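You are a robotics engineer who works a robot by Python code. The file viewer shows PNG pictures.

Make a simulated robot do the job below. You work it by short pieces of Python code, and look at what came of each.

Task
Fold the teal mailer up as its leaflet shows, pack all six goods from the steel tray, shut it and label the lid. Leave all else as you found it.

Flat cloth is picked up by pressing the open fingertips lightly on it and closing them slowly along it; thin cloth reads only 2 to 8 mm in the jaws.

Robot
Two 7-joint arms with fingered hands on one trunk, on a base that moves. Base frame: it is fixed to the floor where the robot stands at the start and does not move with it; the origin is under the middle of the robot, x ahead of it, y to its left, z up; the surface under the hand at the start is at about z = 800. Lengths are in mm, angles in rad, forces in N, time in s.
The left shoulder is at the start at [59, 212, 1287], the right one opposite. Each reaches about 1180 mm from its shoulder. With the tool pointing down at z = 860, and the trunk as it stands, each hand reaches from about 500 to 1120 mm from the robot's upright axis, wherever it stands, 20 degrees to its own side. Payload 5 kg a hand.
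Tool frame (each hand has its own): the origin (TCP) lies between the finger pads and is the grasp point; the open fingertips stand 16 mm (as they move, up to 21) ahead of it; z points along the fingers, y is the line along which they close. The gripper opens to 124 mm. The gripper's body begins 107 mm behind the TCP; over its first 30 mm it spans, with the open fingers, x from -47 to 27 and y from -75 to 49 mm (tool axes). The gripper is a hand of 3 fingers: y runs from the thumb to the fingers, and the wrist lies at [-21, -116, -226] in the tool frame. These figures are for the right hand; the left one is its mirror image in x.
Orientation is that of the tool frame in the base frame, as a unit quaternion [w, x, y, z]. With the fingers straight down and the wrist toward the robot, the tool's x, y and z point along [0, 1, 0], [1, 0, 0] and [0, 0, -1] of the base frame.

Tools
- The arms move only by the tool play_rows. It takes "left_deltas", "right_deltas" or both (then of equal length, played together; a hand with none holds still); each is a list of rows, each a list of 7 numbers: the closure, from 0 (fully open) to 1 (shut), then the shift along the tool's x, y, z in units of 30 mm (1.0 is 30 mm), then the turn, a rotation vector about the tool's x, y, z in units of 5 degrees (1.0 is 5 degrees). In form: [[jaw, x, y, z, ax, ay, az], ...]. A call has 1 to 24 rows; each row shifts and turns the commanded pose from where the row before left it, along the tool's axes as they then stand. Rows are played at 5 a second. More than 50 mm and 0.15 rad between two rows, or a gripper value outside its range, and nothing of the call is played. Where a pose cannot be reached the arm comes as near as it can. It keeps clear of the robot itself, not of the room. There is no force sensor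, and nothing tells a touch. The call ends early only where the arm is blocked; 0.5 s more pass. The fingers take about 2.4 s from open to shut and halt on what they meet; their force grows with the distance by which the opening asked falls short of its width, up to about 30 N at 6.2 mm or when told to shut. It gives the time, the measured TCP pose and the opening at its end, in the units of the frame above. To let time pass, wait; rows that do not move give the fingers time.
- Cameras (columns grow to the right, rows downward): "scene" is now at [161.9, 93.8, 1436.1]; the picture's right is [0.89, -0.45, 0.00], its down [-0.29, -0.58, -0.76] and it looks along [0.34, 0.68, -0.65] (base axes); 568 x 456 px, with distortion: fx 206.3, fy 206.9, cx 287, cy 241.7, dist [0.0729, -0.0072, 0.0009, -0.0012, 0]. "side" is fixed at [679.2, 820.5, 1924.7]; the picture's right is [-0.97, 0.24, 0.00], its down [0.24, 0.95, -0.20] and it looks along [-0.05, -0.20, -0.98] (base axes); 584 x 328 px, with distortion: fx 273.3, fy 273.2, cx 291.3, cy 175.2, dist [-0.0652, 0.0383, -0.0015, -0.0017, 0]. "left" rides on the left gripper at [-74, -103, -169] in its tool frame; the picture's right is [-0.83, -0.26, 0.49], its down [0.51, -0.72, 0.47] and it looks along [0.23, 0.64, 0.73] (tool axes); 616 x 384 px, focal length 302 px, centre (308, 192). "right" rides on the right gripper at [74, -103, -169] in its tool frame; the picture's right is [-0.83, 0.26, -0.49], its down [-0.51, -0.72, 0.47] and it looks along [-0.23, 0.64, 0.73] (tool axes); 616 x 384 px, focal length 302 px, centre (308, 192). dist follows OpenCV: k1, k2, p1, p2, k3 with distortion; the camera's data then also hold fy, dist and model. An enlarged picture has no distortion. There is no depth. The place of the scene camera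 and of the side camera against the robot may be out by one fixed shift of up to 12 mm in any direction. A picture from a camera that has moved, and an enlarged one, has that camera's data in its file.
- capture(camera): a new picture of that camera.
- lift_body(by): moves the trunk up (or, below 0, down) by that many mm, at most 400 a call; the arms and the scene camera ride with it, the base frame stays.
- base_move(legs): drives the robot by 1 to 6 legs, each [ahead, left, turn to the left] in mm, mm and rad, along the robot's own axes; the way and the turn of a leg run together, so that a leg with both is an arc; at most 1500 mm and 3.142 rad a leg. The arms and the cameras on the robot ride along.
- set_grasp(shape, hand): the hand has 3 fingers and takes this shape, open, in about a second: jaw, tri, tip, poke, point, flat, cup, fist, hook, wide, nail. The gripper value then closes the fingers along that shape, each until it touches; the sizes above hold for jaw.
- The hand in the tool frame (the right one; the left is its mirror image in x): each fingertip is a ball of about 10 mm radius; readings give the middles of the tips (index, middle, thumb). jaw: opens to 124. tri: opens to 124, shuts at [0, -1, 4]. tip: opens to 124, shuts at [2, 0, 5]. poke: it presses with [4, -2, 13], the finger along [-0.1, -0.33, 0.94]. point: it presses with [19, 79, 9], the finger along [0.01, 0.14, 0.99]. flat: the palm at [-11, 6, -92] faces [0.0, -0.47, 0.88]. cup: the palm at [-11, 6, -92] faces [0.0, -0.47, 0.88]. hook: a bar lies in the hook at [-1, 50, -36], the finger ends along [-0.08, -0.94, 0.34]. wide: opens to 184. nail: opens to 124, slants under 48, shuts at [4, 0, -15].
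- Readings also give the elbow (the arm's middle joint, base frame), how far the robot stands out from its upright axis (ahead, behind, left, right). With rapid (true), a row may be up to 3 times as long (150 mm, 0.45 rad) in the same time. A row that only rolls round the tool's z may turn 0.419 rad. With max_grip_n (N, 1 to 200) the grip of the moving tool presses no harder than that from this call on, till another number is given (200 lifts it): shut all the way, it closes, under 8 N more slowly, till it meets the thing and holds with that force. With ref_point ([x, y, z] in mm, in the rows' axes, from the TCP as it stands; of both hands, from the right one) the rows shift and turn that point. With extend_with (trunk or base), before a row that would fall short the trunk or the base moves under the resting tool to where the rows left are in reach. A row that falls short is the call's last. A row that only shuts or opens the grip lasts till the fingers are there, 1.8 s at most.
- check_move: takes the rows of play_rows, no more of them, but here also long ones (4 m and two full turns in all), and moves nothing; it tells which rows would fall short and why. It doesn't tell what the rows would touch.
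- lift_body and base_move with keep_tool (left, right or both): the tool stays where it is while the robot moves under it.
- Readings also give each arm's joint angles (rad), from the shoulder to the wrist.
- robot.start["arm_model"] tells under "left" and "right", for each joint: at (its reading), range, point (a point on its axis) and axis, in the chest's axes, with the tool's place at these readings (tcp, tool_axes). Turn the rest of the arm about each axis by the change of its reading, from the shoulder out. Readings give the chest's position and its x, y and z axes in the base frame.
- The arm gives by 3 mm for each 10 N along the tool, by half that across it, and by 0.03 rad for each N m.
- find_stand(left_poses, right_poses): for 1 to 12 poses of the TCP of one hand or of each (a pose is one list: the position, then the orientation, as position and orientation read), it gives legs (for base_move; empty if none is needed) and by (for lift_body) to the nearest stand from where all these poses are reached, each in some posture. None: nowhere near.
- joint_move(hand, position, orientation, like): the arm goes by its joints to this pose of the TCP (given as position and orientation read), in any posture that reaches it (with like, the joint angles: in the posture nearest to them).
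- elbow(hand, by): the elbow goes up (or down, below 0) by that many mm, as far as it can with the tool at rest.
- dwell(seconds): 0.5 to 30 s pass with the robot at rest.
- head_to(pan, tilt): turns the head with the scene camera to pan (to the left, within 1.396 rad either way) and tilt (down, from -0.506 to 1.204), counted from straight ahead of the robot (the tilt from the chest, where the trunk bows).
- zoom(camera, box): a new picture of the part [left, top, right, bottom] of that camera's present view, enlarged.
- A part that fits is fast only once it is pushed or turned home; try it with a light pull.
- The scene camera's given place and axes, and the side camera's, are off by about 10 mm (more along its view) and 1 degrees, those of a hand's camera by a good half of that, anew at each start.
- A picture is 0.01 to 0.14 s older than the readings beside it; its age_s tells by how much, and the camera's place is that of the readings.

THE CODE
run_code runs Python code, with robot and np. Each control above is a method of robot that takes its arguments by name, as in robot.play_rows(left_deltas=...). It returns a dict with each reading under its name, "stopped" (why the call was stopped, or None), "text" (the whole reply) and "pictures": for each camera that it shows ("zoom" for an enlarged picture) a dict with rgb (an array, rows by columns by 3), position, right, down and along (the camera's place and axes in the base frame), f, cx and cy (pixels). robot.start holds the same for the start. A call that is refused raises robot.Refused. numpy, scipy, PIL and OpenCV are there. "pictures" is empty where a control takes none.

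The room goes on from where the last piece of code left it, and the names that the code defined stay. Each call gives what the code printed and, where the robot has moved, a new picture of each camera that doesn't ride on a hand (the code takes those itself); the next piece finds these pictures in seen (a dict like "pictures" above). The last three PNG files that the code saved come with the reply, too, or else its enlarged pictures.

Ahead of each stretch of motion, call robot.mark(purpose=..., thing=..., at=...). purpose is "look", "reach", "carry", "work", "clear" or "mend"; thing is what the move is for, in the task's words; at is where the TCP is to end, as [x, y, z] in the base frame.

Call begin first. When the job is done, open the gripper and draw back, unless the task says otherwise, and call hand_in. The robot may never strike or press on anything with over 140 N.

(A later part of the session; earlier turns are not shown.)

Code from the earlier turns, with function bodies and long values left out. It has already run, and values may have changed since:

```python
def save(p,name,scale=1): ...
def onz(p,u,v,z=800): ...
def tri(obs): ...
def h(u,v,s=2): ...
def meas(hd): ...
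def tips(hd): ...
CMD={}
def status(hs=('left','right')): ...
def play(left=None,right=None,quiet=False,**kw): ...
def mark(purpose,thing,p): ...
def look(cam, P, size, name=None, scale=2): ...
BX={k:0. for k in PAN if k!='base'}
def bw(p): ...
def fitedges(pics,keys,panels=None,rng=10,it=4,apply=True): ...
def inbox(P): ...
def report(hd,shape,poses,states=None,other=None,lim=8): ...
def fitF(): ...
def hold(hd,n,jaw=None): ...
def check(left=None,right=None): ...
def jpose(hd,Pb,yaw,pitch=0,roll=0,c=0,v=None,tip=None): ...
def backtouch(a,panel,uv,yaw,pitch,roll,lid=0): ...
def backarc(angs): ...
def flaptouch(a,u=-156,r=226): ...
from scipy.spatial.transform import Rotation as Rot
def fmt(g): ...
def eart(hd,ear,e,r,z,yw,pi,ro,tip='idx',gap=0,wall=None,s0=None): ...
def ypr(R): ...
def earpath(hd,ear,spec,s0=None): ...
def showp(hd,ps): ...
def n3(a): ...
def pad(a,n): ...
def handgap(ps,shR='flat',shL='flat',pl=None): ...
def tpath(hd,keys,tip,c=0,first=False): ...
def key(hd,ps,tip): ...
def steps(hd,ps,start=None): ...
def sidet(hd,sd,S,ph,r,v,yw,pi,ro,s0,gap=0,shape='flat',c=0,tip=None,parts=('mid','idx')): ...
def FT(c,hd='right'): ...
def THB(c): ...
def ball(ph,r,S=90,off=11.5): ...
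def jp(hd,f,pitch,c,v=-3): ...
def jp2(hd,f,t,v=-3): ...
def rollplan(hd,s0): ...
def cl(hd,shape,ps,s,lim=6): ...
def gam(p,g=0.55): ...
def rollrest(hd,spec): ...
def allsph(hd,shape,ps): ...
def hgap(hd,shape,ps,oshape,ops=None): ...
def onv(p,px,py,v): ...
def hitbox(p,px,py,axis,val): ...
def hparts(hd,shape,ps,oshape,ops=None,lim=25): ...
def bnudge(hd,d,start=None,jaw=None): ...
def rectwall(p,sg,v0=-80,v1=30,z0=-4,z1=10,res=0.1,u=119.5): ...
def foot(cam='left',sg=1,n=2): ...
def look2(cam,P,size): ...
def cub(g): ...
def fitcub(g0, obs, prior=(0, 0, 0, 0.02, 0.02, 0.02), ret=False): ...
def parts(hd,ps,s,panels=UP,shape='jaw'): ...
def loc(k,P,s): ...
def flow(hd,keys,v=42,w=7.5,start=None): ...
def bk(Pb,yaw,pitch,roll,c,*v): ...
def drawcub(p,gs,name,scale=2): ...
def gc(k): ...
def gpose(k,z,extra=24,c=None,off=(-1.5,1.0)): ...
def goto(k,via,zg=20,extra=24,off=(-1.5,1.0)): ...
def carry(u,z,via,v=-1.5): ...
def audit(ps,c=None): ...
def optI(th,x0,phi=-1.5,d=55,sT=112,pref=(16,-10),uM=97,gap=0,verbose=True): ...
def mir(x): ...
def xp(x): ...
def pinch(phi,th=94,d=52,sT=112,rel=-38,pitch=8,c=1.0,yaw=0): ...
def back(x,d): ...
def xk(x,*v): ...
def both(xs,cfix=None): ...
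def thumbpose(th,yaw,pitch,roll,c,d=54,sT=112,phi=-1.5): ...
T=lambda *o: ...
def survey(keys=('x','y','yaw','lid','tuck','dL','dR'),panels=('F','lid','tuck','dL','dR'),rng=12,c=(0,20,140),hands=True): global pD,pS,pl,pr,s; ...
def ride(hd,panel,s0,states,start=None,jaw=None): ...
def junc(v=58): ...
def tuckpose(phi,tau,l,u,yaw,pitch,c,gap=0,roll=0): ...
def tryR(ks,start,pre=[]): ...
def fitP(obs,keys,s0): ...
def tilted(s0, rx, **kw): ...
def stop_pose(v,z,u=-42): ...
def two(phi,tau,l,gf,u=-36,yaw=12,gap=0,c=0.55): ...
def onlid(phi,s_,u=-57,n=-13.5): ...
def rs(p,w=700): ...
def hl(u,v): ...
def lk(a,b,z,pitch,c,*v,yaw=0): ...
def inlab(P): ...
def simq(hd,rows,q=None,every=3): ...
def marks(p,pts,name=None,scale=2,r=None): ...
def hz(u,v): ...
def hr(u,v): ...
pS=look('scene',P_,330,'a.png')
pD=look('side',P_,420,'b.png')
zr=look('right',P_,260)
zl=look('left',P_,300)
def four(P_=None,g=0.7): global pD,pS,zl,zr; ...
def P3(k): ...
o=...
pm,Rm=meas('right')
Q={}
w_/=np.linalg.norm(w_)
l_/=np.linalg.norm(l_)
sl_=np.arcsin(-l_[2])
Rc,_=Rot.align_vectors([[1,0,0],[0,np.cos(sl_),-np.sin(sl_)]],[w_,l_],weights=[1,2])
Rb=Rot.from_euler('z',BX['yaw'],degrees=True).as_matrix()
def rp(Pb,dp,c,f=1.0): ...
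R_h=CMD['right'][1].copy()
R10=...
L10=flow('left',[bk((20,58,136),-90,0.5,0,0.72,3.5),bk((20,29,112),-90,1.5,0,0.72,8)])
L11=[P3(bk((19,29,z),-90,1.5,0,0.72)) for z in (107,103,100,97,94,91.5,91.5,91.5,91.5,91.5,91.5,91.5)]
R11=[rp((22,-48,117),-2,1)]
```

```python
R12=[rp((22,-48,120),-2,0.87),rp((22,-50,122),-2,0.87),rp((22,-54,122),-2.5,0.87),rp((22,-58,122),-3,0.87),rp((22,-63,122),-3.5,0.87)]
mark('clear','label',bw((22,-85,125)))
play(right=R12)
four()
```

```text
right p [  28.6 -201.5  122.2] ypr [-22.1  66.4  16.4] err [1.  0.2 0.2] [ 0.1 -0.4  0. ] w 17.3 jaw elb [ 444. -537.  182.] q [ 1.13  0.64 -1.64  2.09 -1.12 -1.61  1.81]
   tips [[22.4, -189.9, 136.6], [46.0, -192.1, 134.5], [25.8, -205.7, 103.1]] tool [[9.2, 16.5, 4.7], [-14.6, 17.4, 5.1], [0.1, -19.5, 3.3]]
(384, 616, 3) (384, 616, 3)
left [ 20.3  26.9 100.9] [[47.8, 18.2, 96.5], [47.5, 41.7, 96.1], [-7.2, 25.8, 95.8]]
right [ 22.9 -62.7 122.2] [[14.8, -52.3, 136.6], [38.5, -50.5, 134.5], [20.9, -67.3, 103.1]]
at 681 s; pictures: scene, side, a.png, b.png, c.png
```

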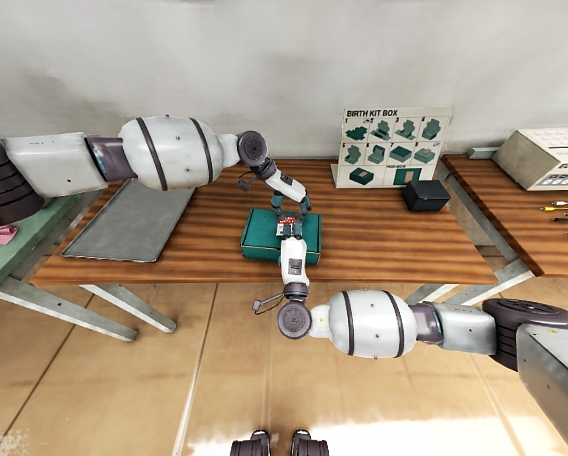

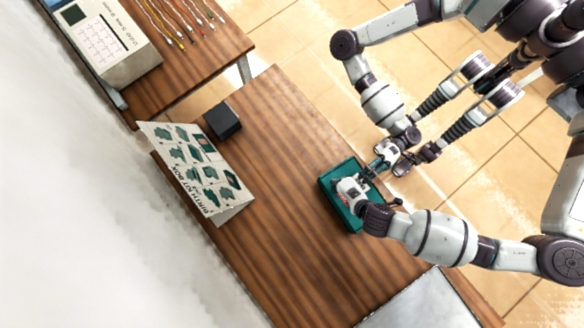

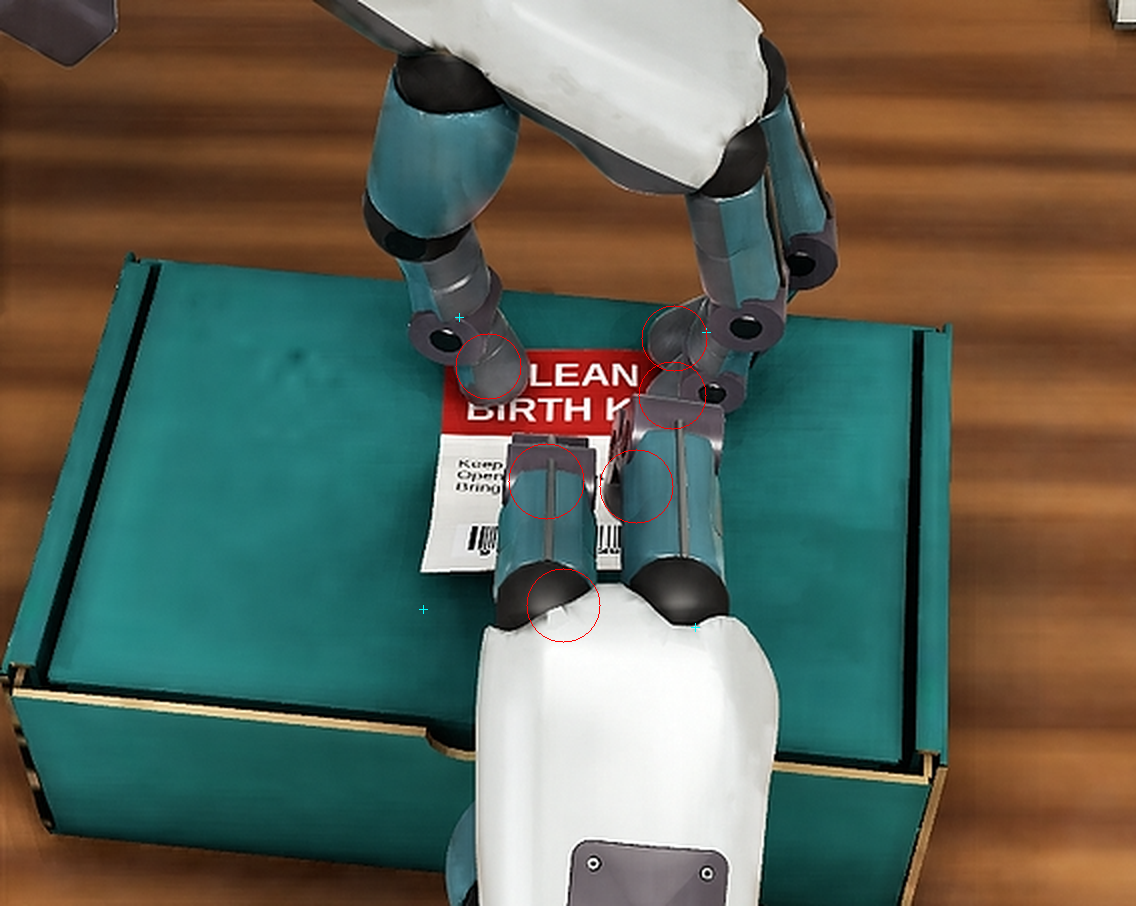

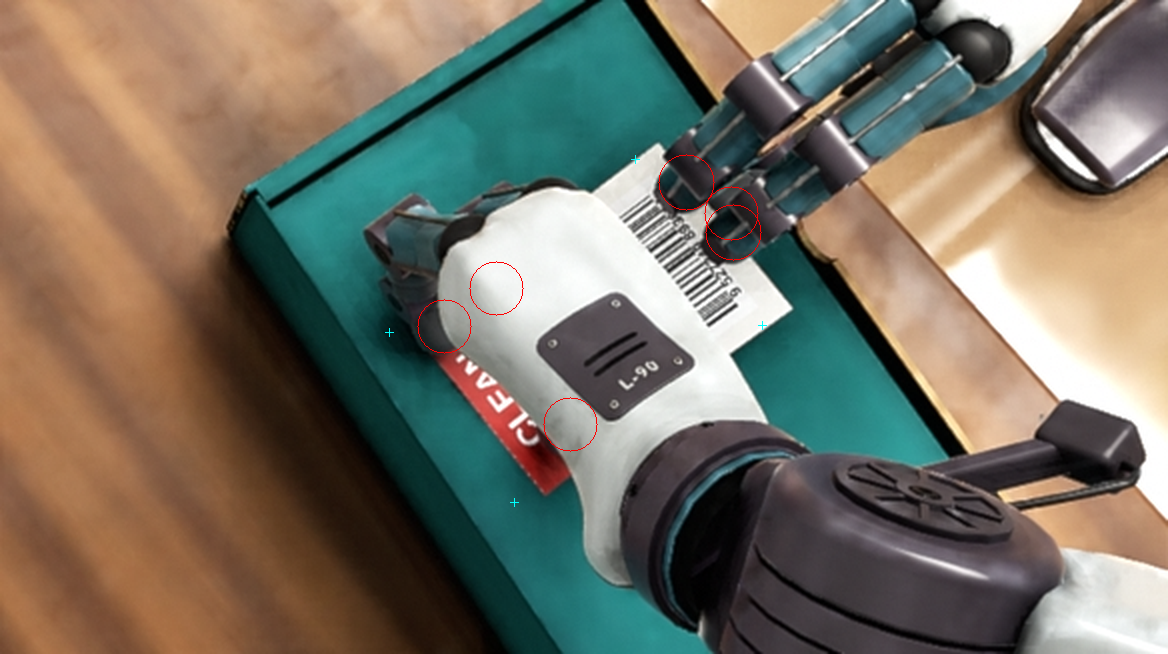

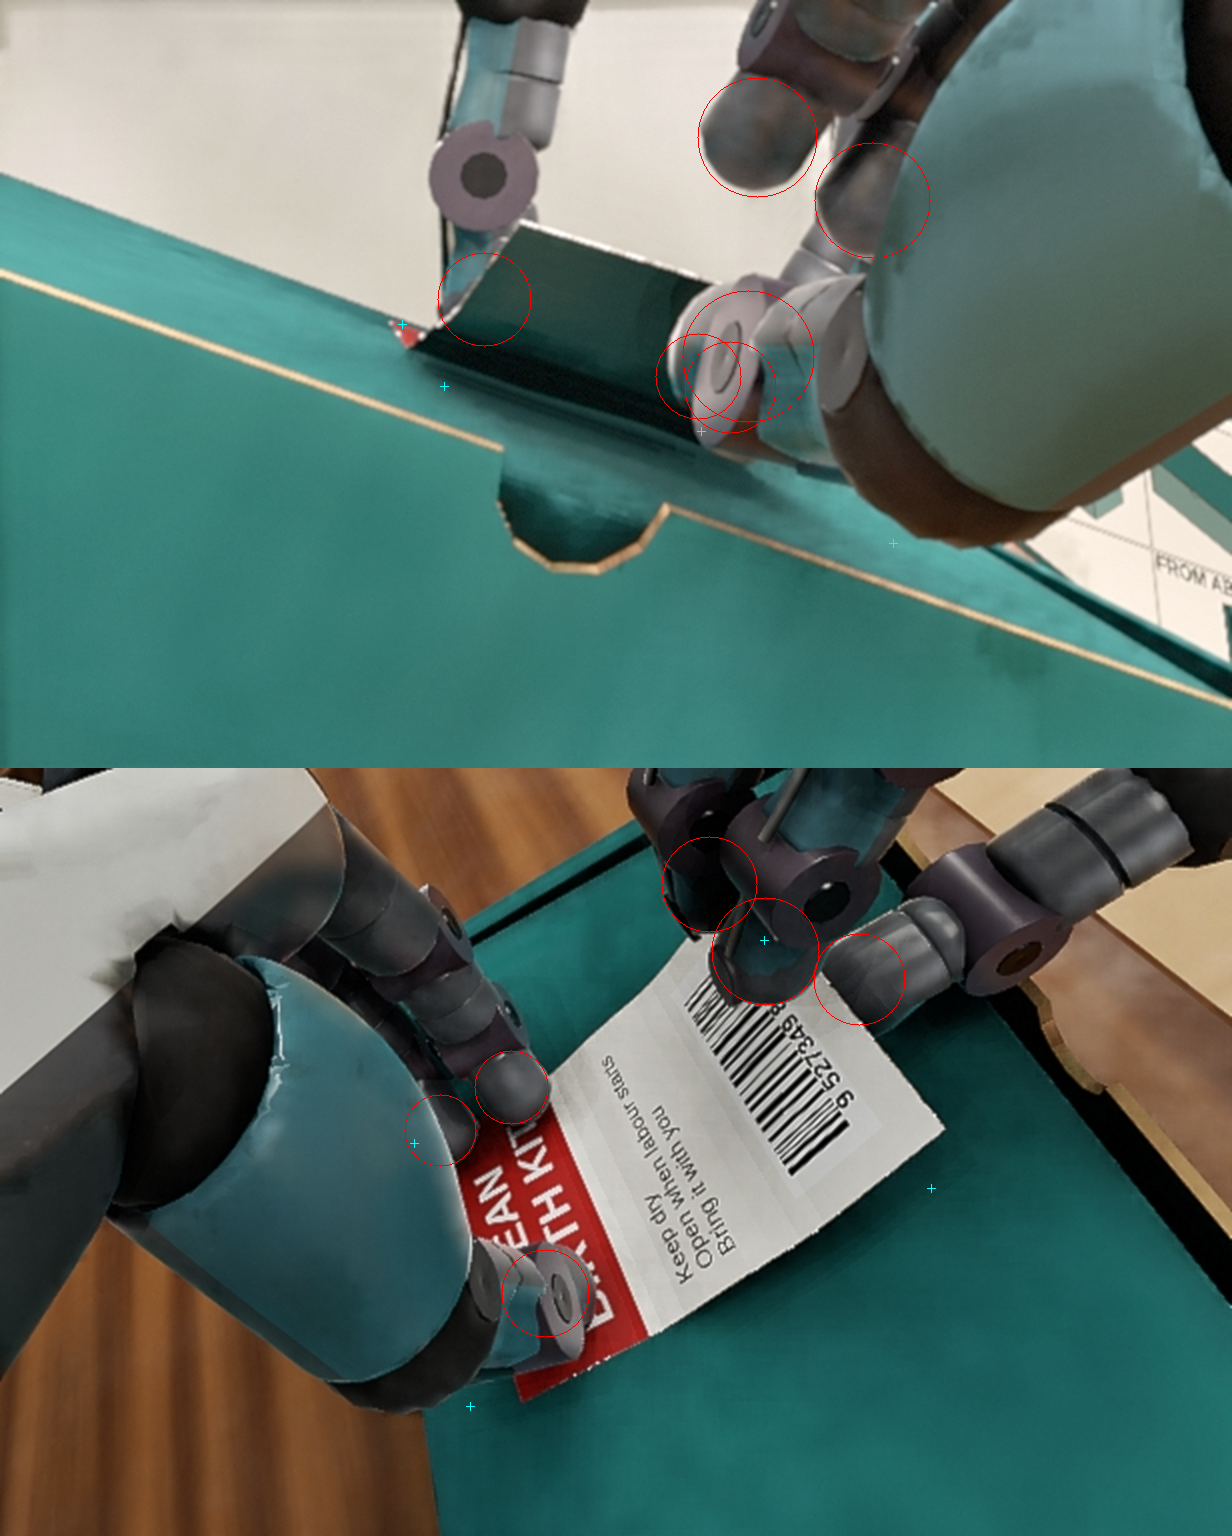

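```python
s=fitedges([pS,pD],['x','y','yaw'],panels=['F','B','spL','spR','SR','SL'],rng=14,apply=False)
BX.update(x=s['x'],y=s['y'],yaw=s['yaw']); s=fitedges([pS,pD],['x','y','yaw'],panels=['F','B','spL','spR','SR','SL'],rng=5,apply=True)
TG=[bw((19.5+a,b,84)) for a,b in((-38,-57),(38,-57),(38,57),(-38,57))]
o={'FL':[(pD,*h(546,494)),(zl,*h(523,1403-768)),(zr,*h(392,322))],'NL':[(zr,*h(522,222)),(zl,*h(944,1128-768)),(pD,*h(793,308)),(pS,*h(420,571))],'redL':[(zl,*h(648,1337-768)),(pS,*h(441,433))]}
pm,Rm=meas('right'); Q={}
for k,v in o.items():
    X,e=tri(v); Q[k]=inbox(X); print(k,Q[k].round(1),np.round(e,1),'tool',(Rm.T@(X-pm)).round(1))
print('NR',inbox(onz(pD,*h(657,143),z=Q['NL'][2])).round(1),'thumb',inbox(tips('right')[2]).round(1))
Tt=tips('right')[2]
a=look('right',Tt+[0,5,5],60); b=look('left',Tt+[0,5,5],70); c=look('scene',Tt+[0,5,5],110)
save(gam(a,0.5),'a.png',2); save(gam(b,0.7),'b.png',2); save(gam(c,0.7),'c.png',2)
status()
```

```text
fit {'x': 15.8, 'y': -143.2, 'yaw': -11.8} n [186, 125] med 0.78
fit {'x': 15.8, 'y': -142.6, 'yaw': -12.0} n [165, 89] med 0.59
FL [-24.5  50.8  83.7] [0.9 1.  0.9] tool [ 35.5   2.9 117.5]
NL [-16.6 -56.4 109.1] [0.9 0.3 1.  0.6] tool [ 39.6 -15.5   8.7]
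redL [-21.2  17.2  81.5] [0.3 0.3] tool [ 34.8 -12.1  87.2]
NR [ 58.5 -50.  109.1] thumb [ 22.9 -59.6 103.1]
left p [  41.2 -112.7  100.9] ypr [-99.5   0.9   0.1] err [ 0.9 -2.3  9.4] [0.2 0.5 0.3] w 34.7 jaw elb [-444. -297.  412.] q [ 1.8   0.57 -1.66  1.55  1.91 -0.88 -0.85]
   tips [[66.8, -126.0, 96.5], [70.5, -102.8, 96.1], [14.0, -109.2, 95.8]] tool [[-8.9, 27.4, 4.8], [14.6, 27.2, 5.3], [-1.0, -27.5, 4.6]]
right p [  28.6 -201.5  122.2] ypr [-22.1  66.4  16.4] err [1.  0.2 0.2] [ 0.1 -0.4  0. ] w 17.3 jaw elb [ 444. -537.  182.] q [ 1.13  0.64 -1.64  2.09 -1.12 -1.61  1.81]
   tips [[22.4, -189.9, 136.6], [46.0, -192.1, 134.5], [25.8, -205.7, 103.1]] tool [[9.2, 16.5, 4.7], [-14.6, 17.4, 5.1], [0.1, -19.5, 3.3]]
at 681 s; pictures: a.png, b.png, c.png
```

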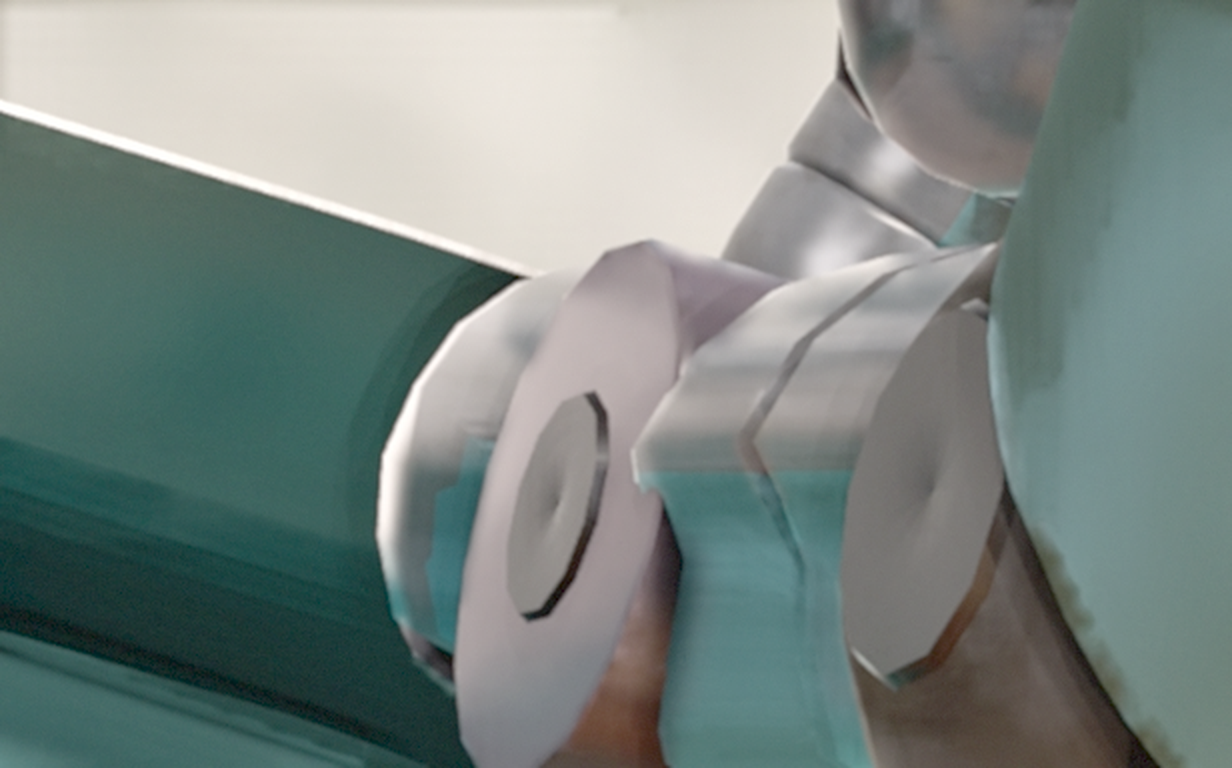

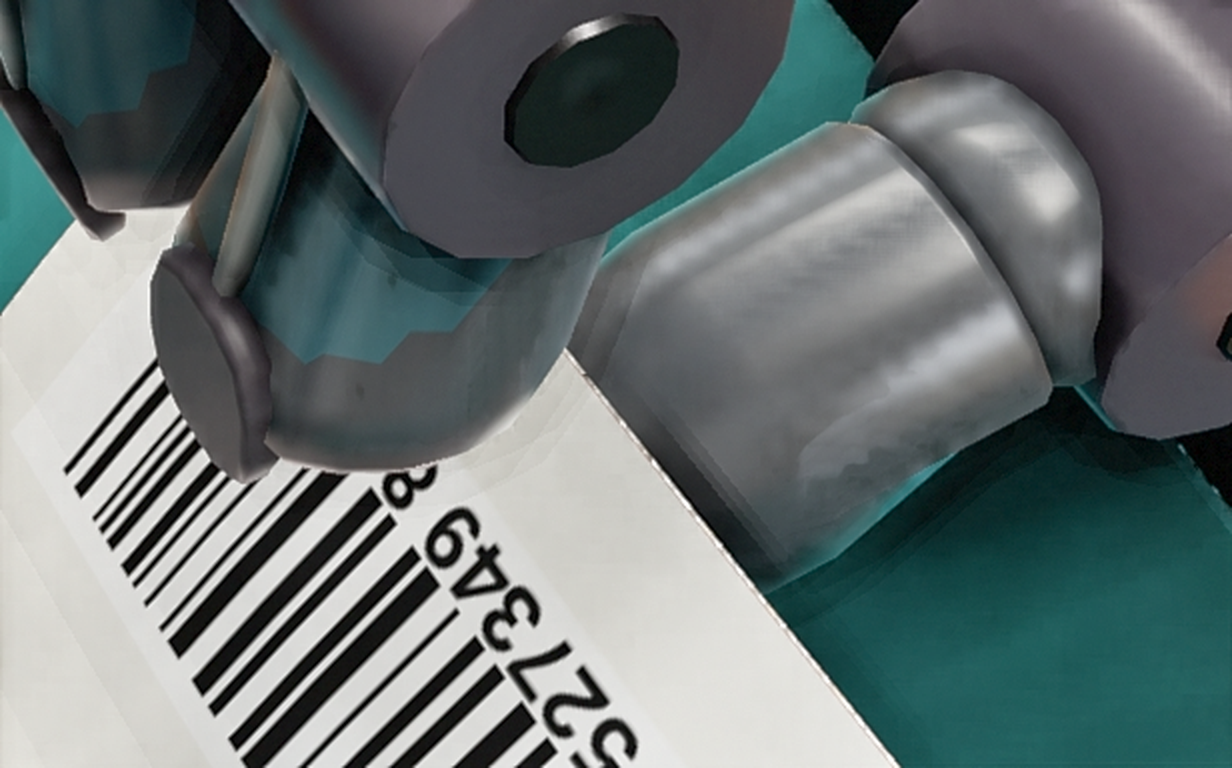

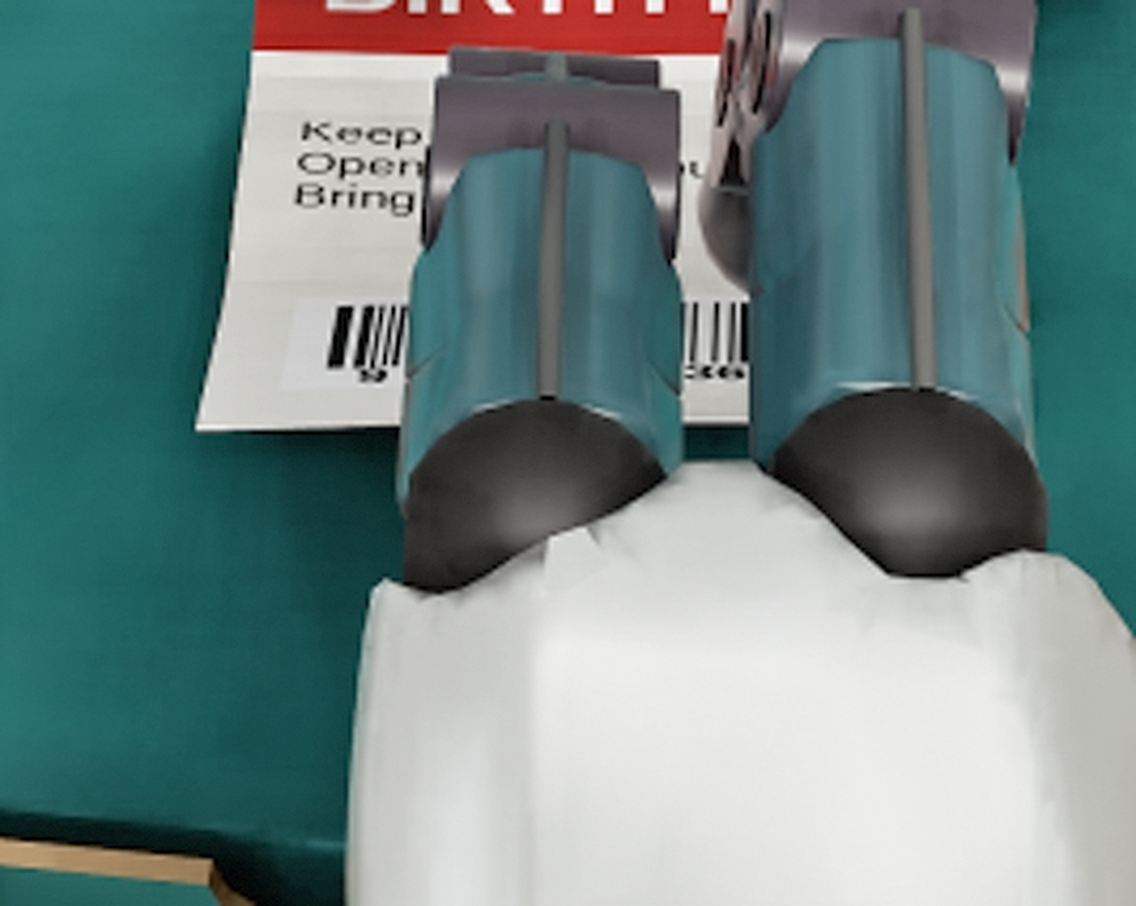

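```python
p_,R_=CMD['right']; dv=bw((0,-1,0))-bw((0,0,0))
R13=[(p_+dv*d,Rb@Rot.from_euler('x',-0.25*d,degrees=True).as_matrix()@Rb.T@R_,0.87) for d in (3,6,10,14)]
play(right=R13)
four(); s=fitedges([pS,pD],['x','y','yaw'],panels=['F','B','spL','spR','SR','SL'],rng=10,apply=False)
```

```text
right p [  26.1 -216.4  121.5] ypr [-21.3  62.9  15.4] err [ 1.3 -1.1 -0.5] [ 0.2 -0.1  0. ] w 17.0 jaw elb [ 444. -544.  181.] q [ 1.11  0.65 -1.63  2.14 -1.07 -1.62  1.77]
   tips [[20.1, -204.0, 135.2], [43.7, -206.4, 133.0], [23.0, -221.7, 102.7]] tool [[9.2, 16.5, 4.7], [-14.6, 17.4, 5.1], [0.1, -19.5, 3.3]]
(384, 616, 3) (384, 616, 3)
left [ 19.1  34.3 101. ] [[46.9, 26.6, 96.6], [45.7, 50.0, 96.2], [-8.8, 33.6, 97.2]]
right [ 25.4 -70.1 121.5] [[16.9, -59.2, 135.2], [40.5, -56.6, 133.0], [23.5, -75.9, 102.7]]
fit {'x': 15.8, 'y': -142.5, 'yaw': -12.2} n [168, 92] med 0.57
at 682 s; pictures: scene, side, a.png, b.png, c.png
```

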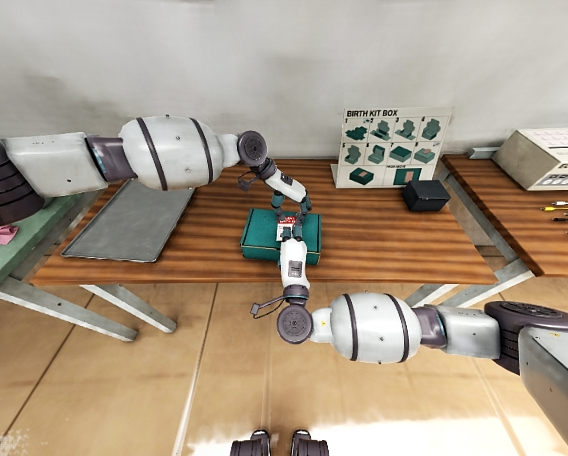

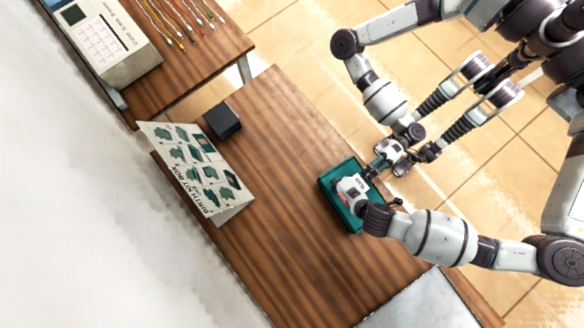

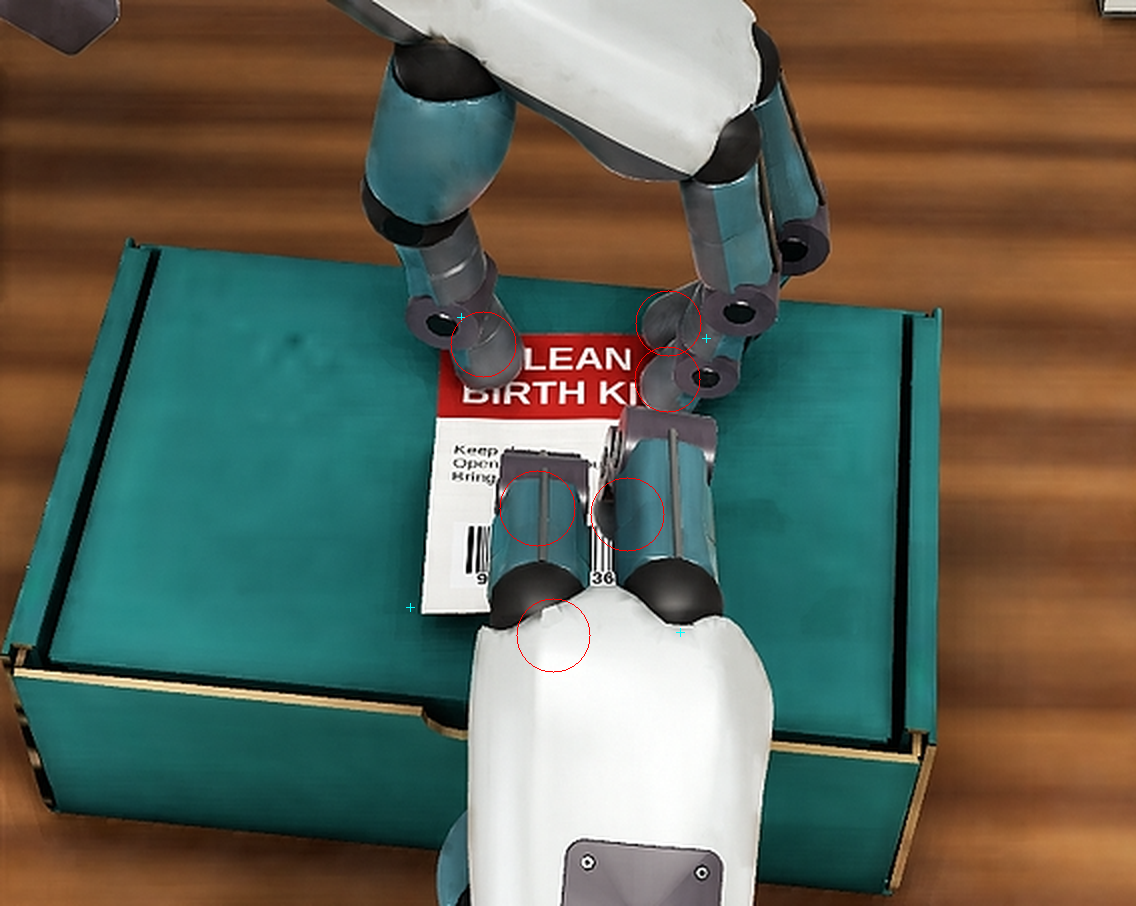

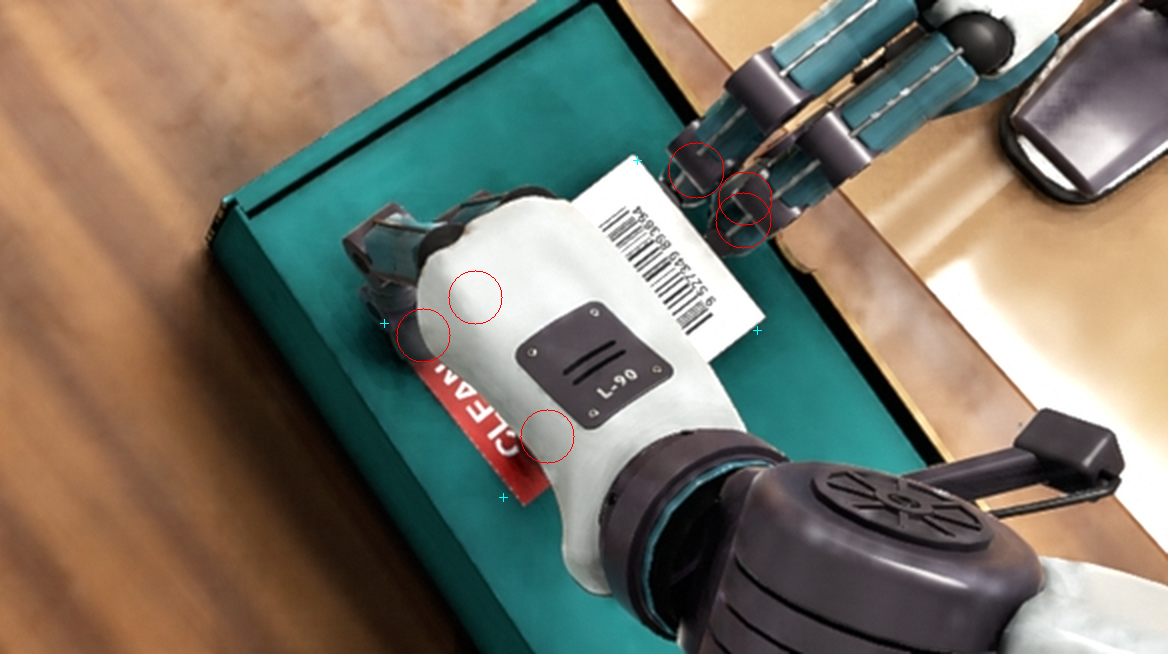

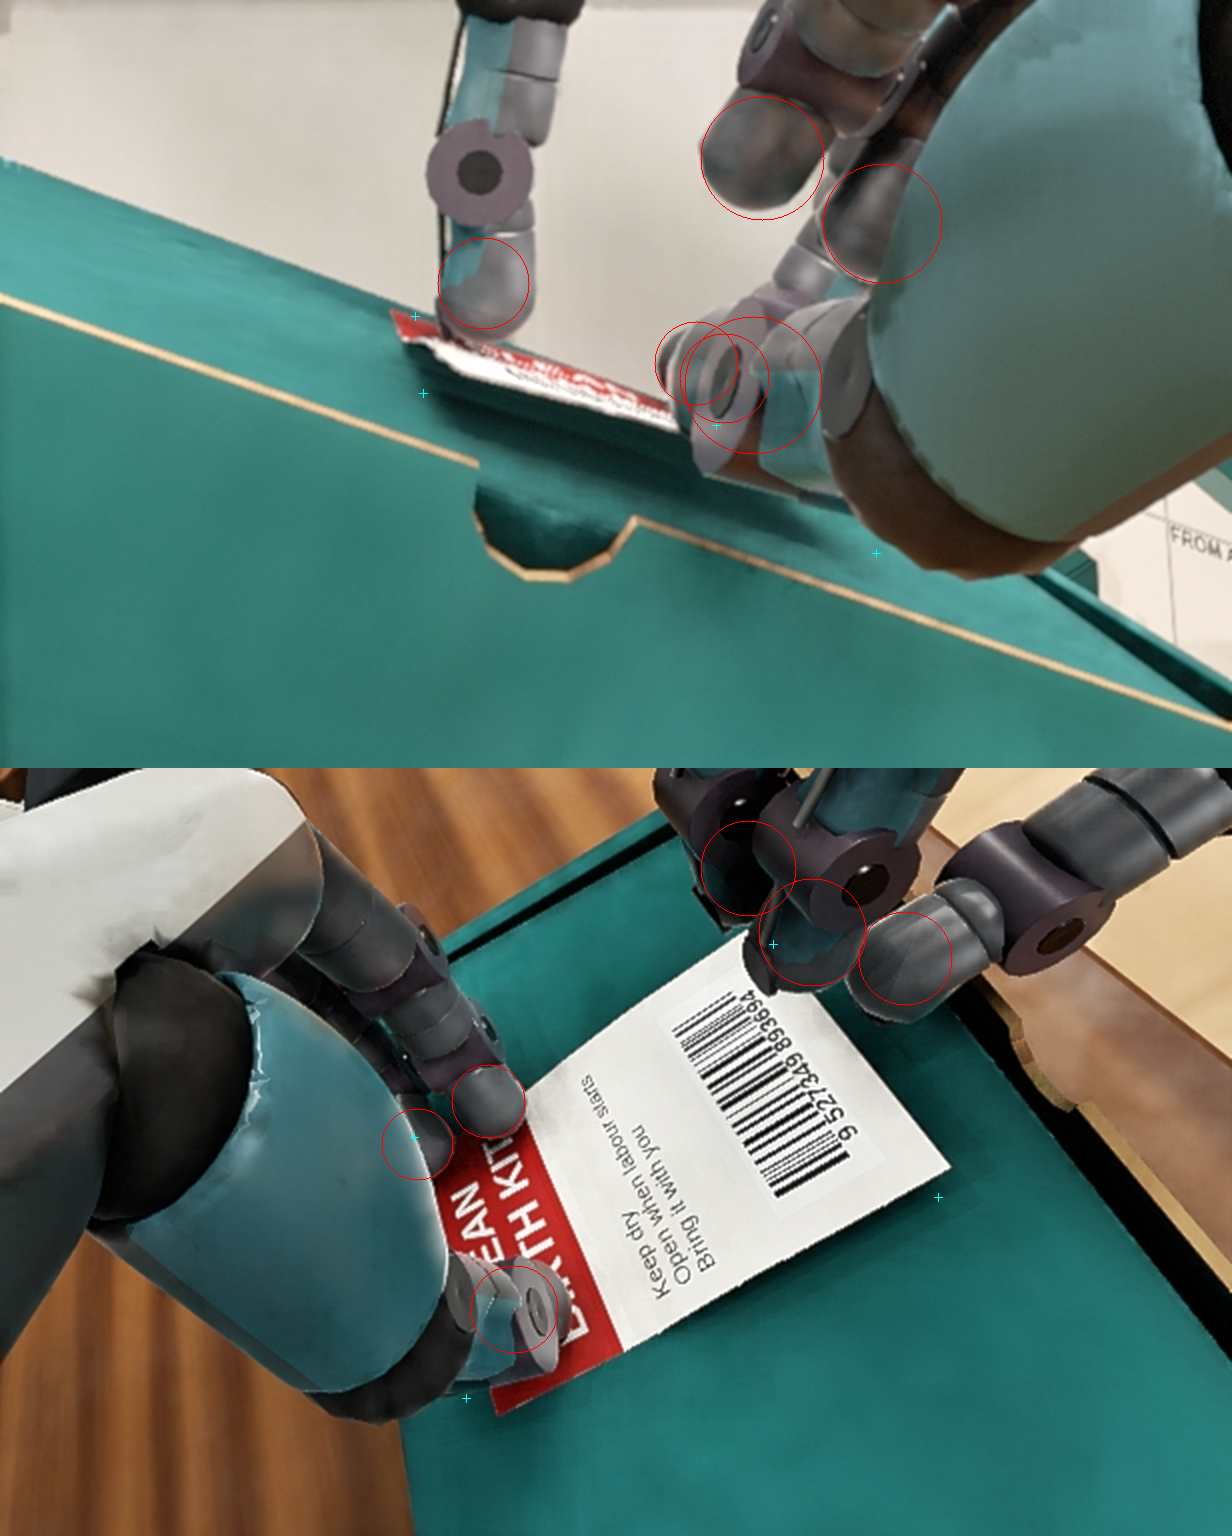

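```python
BX.update(x=s['x'],y=s['y'],yaw=s['yaw'])
pr0=inbox(CMD['right'][0]); print(pr0.round(1),ypr(CMD['right'][1]).round(1),inbox(CMD['left'][0]).round(1))
y0=ypr(CMD['right'][1])
R14=flow('right',[(bw(pr0+[8,-22,14]),y0[0]+2,y0[1]-4,y0[2]-3,0.8,14),((150,-265,175),-12,48,5,0.45,30),((260,-280,200),-8,40,0,0.0,25)])
pl0=inbox(CMD['left'][0])
L14=[hold('left',1)[0]]*2+flow('left',[bk(pl0+[0,0,18],-88,1.5,0,0.72,7),bk((18,2,112),-85,1.5,0,0.72,12)])
print(len(R14),len(L14)); report('right','jaw',R14,other=('left','jaw',L14),lim=20)
q=simq('right',R14,every=5)
mark('clear','label',R14[-1][0])
if check(left=L14,right=R14):
    play(left=L14,right=R14)
    P_=bw((19.5,0,90)); pS=look('scene',P_,330); pD=look('side',P_,420); zl=look('left',P_,300); zr=look('right',P_,240)
    marks(pS,TG,'a.png'); marks(zl,TG,'b.png'); marks(gam(zr,0.7),TG,'c.png')
```

```text
[ 24.1 -69.3 122. ] [-21.3  62.8  15.4] [17.3 36.5 91.5]
12 8
right 12 rows: th-tuck 15@0, th-lid 15@0, th-F 15@0
0 [  26. -228.  129.] [-20.  61.  14.] [ 1.11  0.65 -1.62  2.19 -1.03 -1.64  1.73] 0.0 0.32 elb [ 447. -546.  180.]
5 [ 141. -264.  173.] [-12.  49.   5.] [ 1.17  0.99 -1.54  2.47 -0.69 -1.53  1.68] 0.0 0.04 elb [ 559. -613.  278.]
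10 [ 244. -279.  197.] [-8. 41.  1.] [ 1.57  1.29 -1.82  2.51 -0.46 -1.3   1.8 ] 0.0562 0.0 elb [ 624. -678.  414.]
11 [ 260. -280.  200.] [-8. 40.  0.] [ 1.67  1.33 -1.9   2.51 -0.43 -1.26  1.81] 0.0553 0.0 elb [ 629. -692.  432.]
['right hand would fall short: row 8, 9, 10, 11, 12 (row 8: joint 4 at its end (1 is at the shoulder); short by 16.0 mm and 0.017 rad; the last pose is in reach with the trunk moved by 50.0 mm; with extend_with the robot looks for a place from which the rows are in reach)'] rows 12
at 682 s; pictures: scene, side
```

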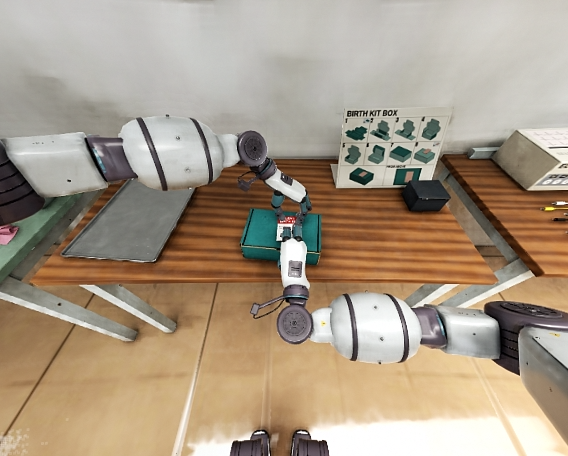

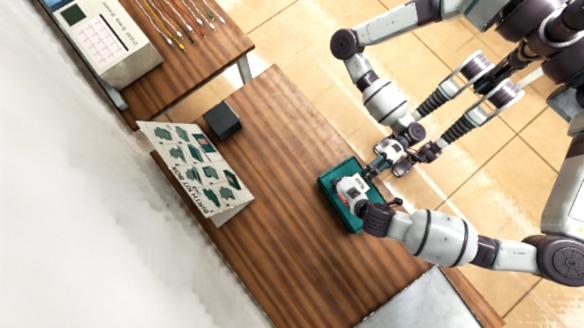

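```python
R14=flow('right',[(bw(pr0+[8,-20,14]),y0[0]+2,y0[1]-4,y0[2]-3,0.8,14),((150,-240,165),-14,48,5,0.45,30),((290,-225,175),-12,38,0,0.0,28)])
print(len(R14),len(L14)); report('right','jaw',R14,other=('left','jaw',L14),lim=25)
mark('clear','label',R14[-1][0])
if check(left=L14,right=R14):
    play(left=L14,right=R14)
    P_=bw((19.5,0,90)); pS=look('scene',P_,330); pD=look('side',P_,420); zl=look('left',P_,300)
    marks(pS,TG,'a.png'); marks(zl,TG,'b.png'); marks(pD,TG,'c.png')
```

```text
12 8
right 12 rows: th-lid 16@0, th-tuck 16@0, th-F 16@0
left p [  34.9 -147.7  111.1] ypr [-97.2   1.9   0.3] err [ 1.2 -3.3 -0.9] [ 0.3 -0.5 -0.1] w 34.7 jaw elb [-471. -307.  421.] q [ 1.82  0.63 -1.69  1.69  1.86 -0.82 -0.72]
   tips [[61.1, -160.0, 107.2], [63.9, -136.6, 106.8], [6.7, -142.5, 105.6]] tool [[-8.9, 27.4, 4.8], [14.6, 27.2, 5.3], [1.6, -28.8, 4.5]]
right p [ 289.1 -225.9  175.7] ypr [-11.5  37.9  -0.3] err [-0.9 -0.9  0.7] [-0.1 -0.2  0.2] w 118.5 jaw elb [ 620. -692.  387.] q [ 1.28  1.29 -1.43  2.41 -0.3  -1.23  1.68]
   tips [[292.1, -166.3, 216.0], [316.4, -170.6, 215.7], [277.7, -281.1, 130.1]] tool [[9.0, 71.3, 4.4], [-15.7, 71.6, 5.2], [0.1, -72.5, 1.3]]
at 686 s; pictures: scene, side, a.png, b.png, c.png
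```

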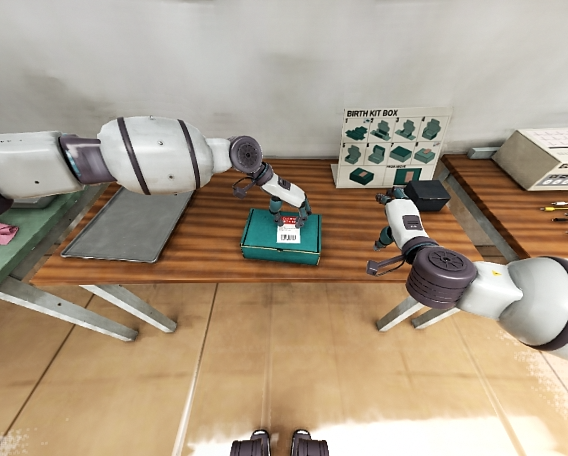

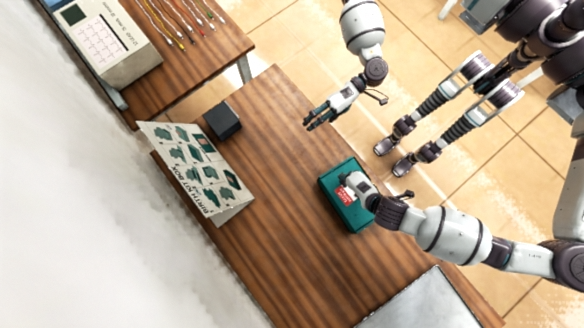

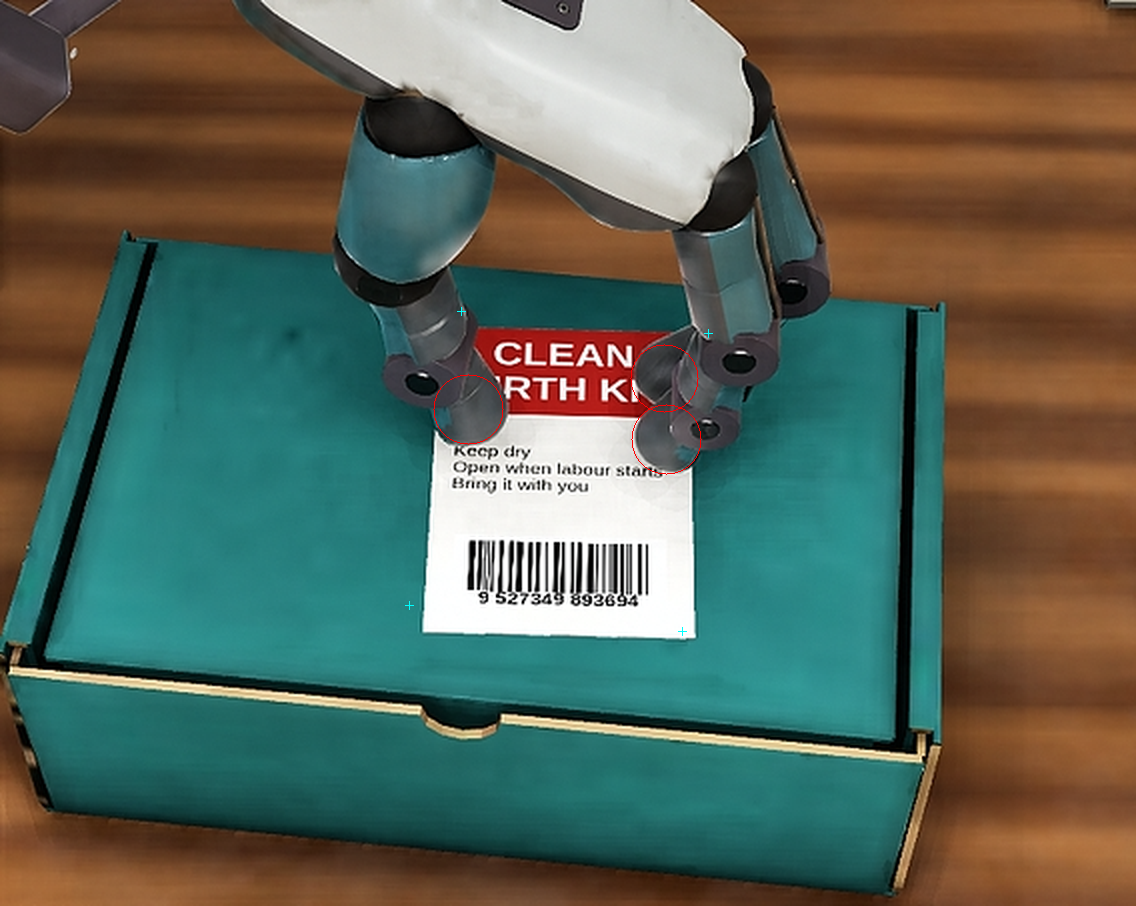

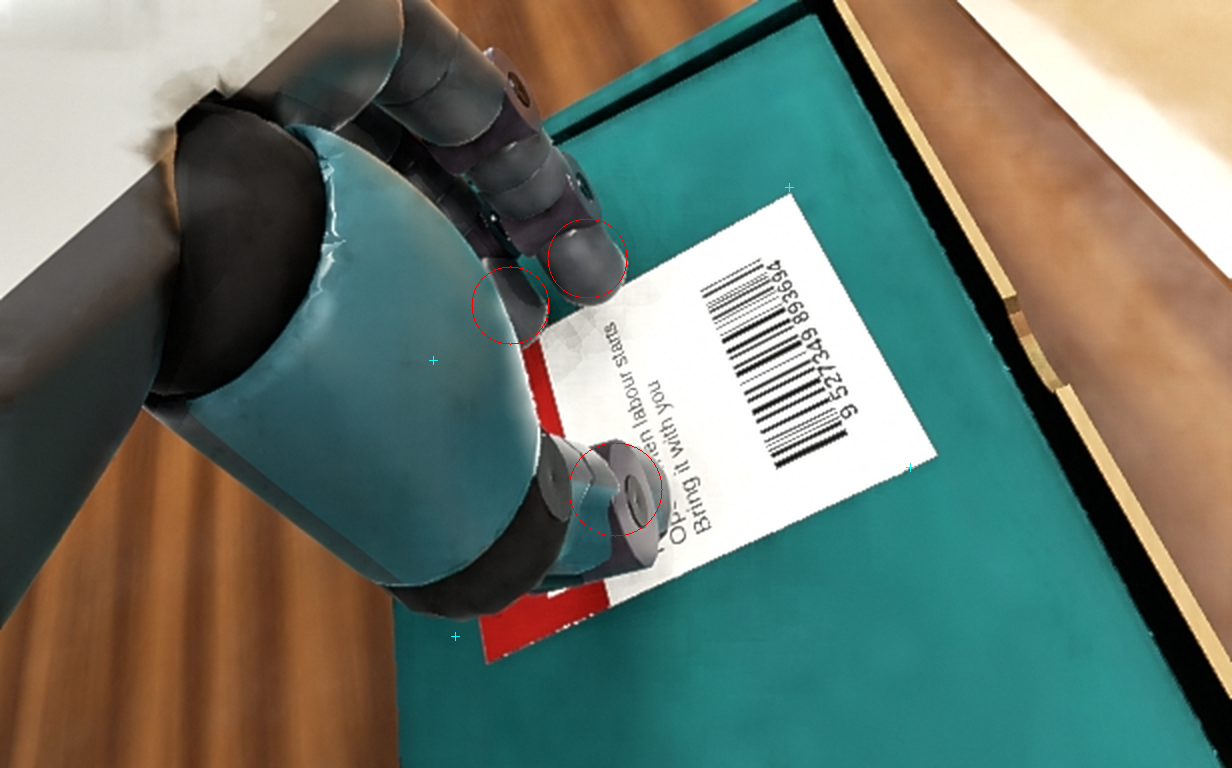

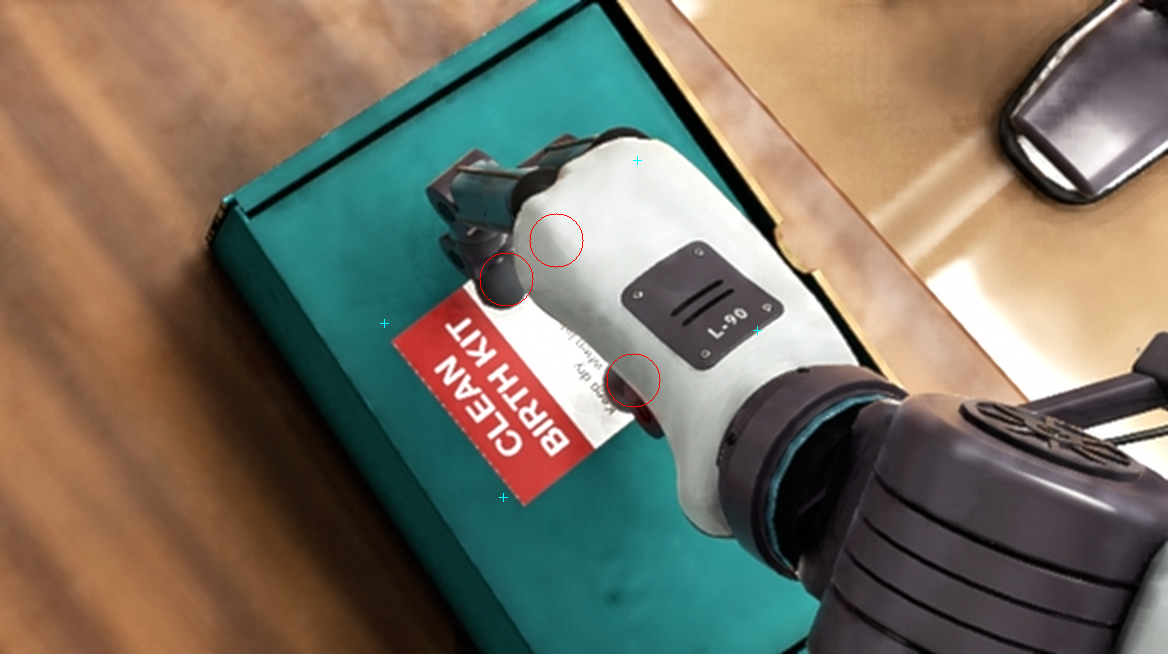

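```python
LQ={'NL':inbox(onz(pS,*h(423,631),z=82.5)),'NR':inbox(onz(pS,*h(695,638),z=82.5)),'FL':inbox(onz(pD,*h(527,506),z=84)),'FR':inbox(onz(pD,*h(392,342),z=84))}
print({k:v.round(1) for k,v in LQ.items()})
def dab(v,c,zp,zu=108):
    u=17.5-0.08*v; v=v+2.5
    return [P3(bk((u,v,z),-85,1.2,0,c)) for z in (zp+9,zp+5,zp+2,zp,zp,zp,zp,zp+6,zu)]
def tr(v0,v1,c0,c1,n,z=110):
    return [P3(bk((17.5-0.08*(v0+(v1-v0)*f),v0+(v1-v0)*f+2.5,z),-85,1.2,0,c0+(c1-c0)*f)) for f in np.arange(1,n+1)/n]
La=dab(0,0.72,94.5)+tr(0,-38,0.72,0.72,2)+dab(-38,0.72,93)
report('left','jaw',La,lim=-3)
mark('work','label',La[-4][0])
if check(left=La):
    play(left=La[:7]); play(left=La[7:18]); 
    P_=bw((19.5,0,90)); pS=look('scene',P_,330); zl=look('left',P_,300)
    marks(pS,TG,'a.png'); marks(zl,TG,'b.png')
```

```text
{'NL': array([-13.6, -64.3,  82.5]), 'NR': array([ 61.5, -57.6,  82.5]), 'FL': array([-25.7,  51.4,  84. ]), 'FR': array([50.3, 58.7, 84. ])}
left 20 rows: th-lid -9@14, idx-lid -7@14, mid-lid -7@14
left p [  34.9 -144.    98.7] ypr [-97.2   1.1   0.2] err [ 1.5 -0.2  4.2] [ 0.3  0.1 -0.1] w 35.9 jaw elb [-468. -308.  418.] q [ 1.8   0.62 -1.7   1.67  1.84 -0.82 -0.73]
   tips [[61.0, -156.2, 94.4], [63.8, -132.9, 94.0], [7.5, -140.0, 94.4]] tool [[-8.9, 27.4, 4.8], [14.6, 27.2, 5.3], [0.5, -27.8, 3.8]]
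left p [  28.1 -185.2   98.5] ypr [-97.2   1.    0.3] err [-0.3 -3.6  5.5] [ 0.3  0.2 -0.1] w 34.5 jaw elb [-486. -312.  420.] q [ 1.83  0.66 -1.74  1.79  1.78 -0.77 -0.64]
   tips [[54.2, -197.5, 94.1], [57.0, -174.1, 93.7], [0.5, -181.4, 93.4]] tool [[-8.9, 27.4, 4.8], [14.6, 27.2, 5.3], [0.3, -27.9, 4.6]]
at 690 s; pictures: scene, side, a.png, b.png
```

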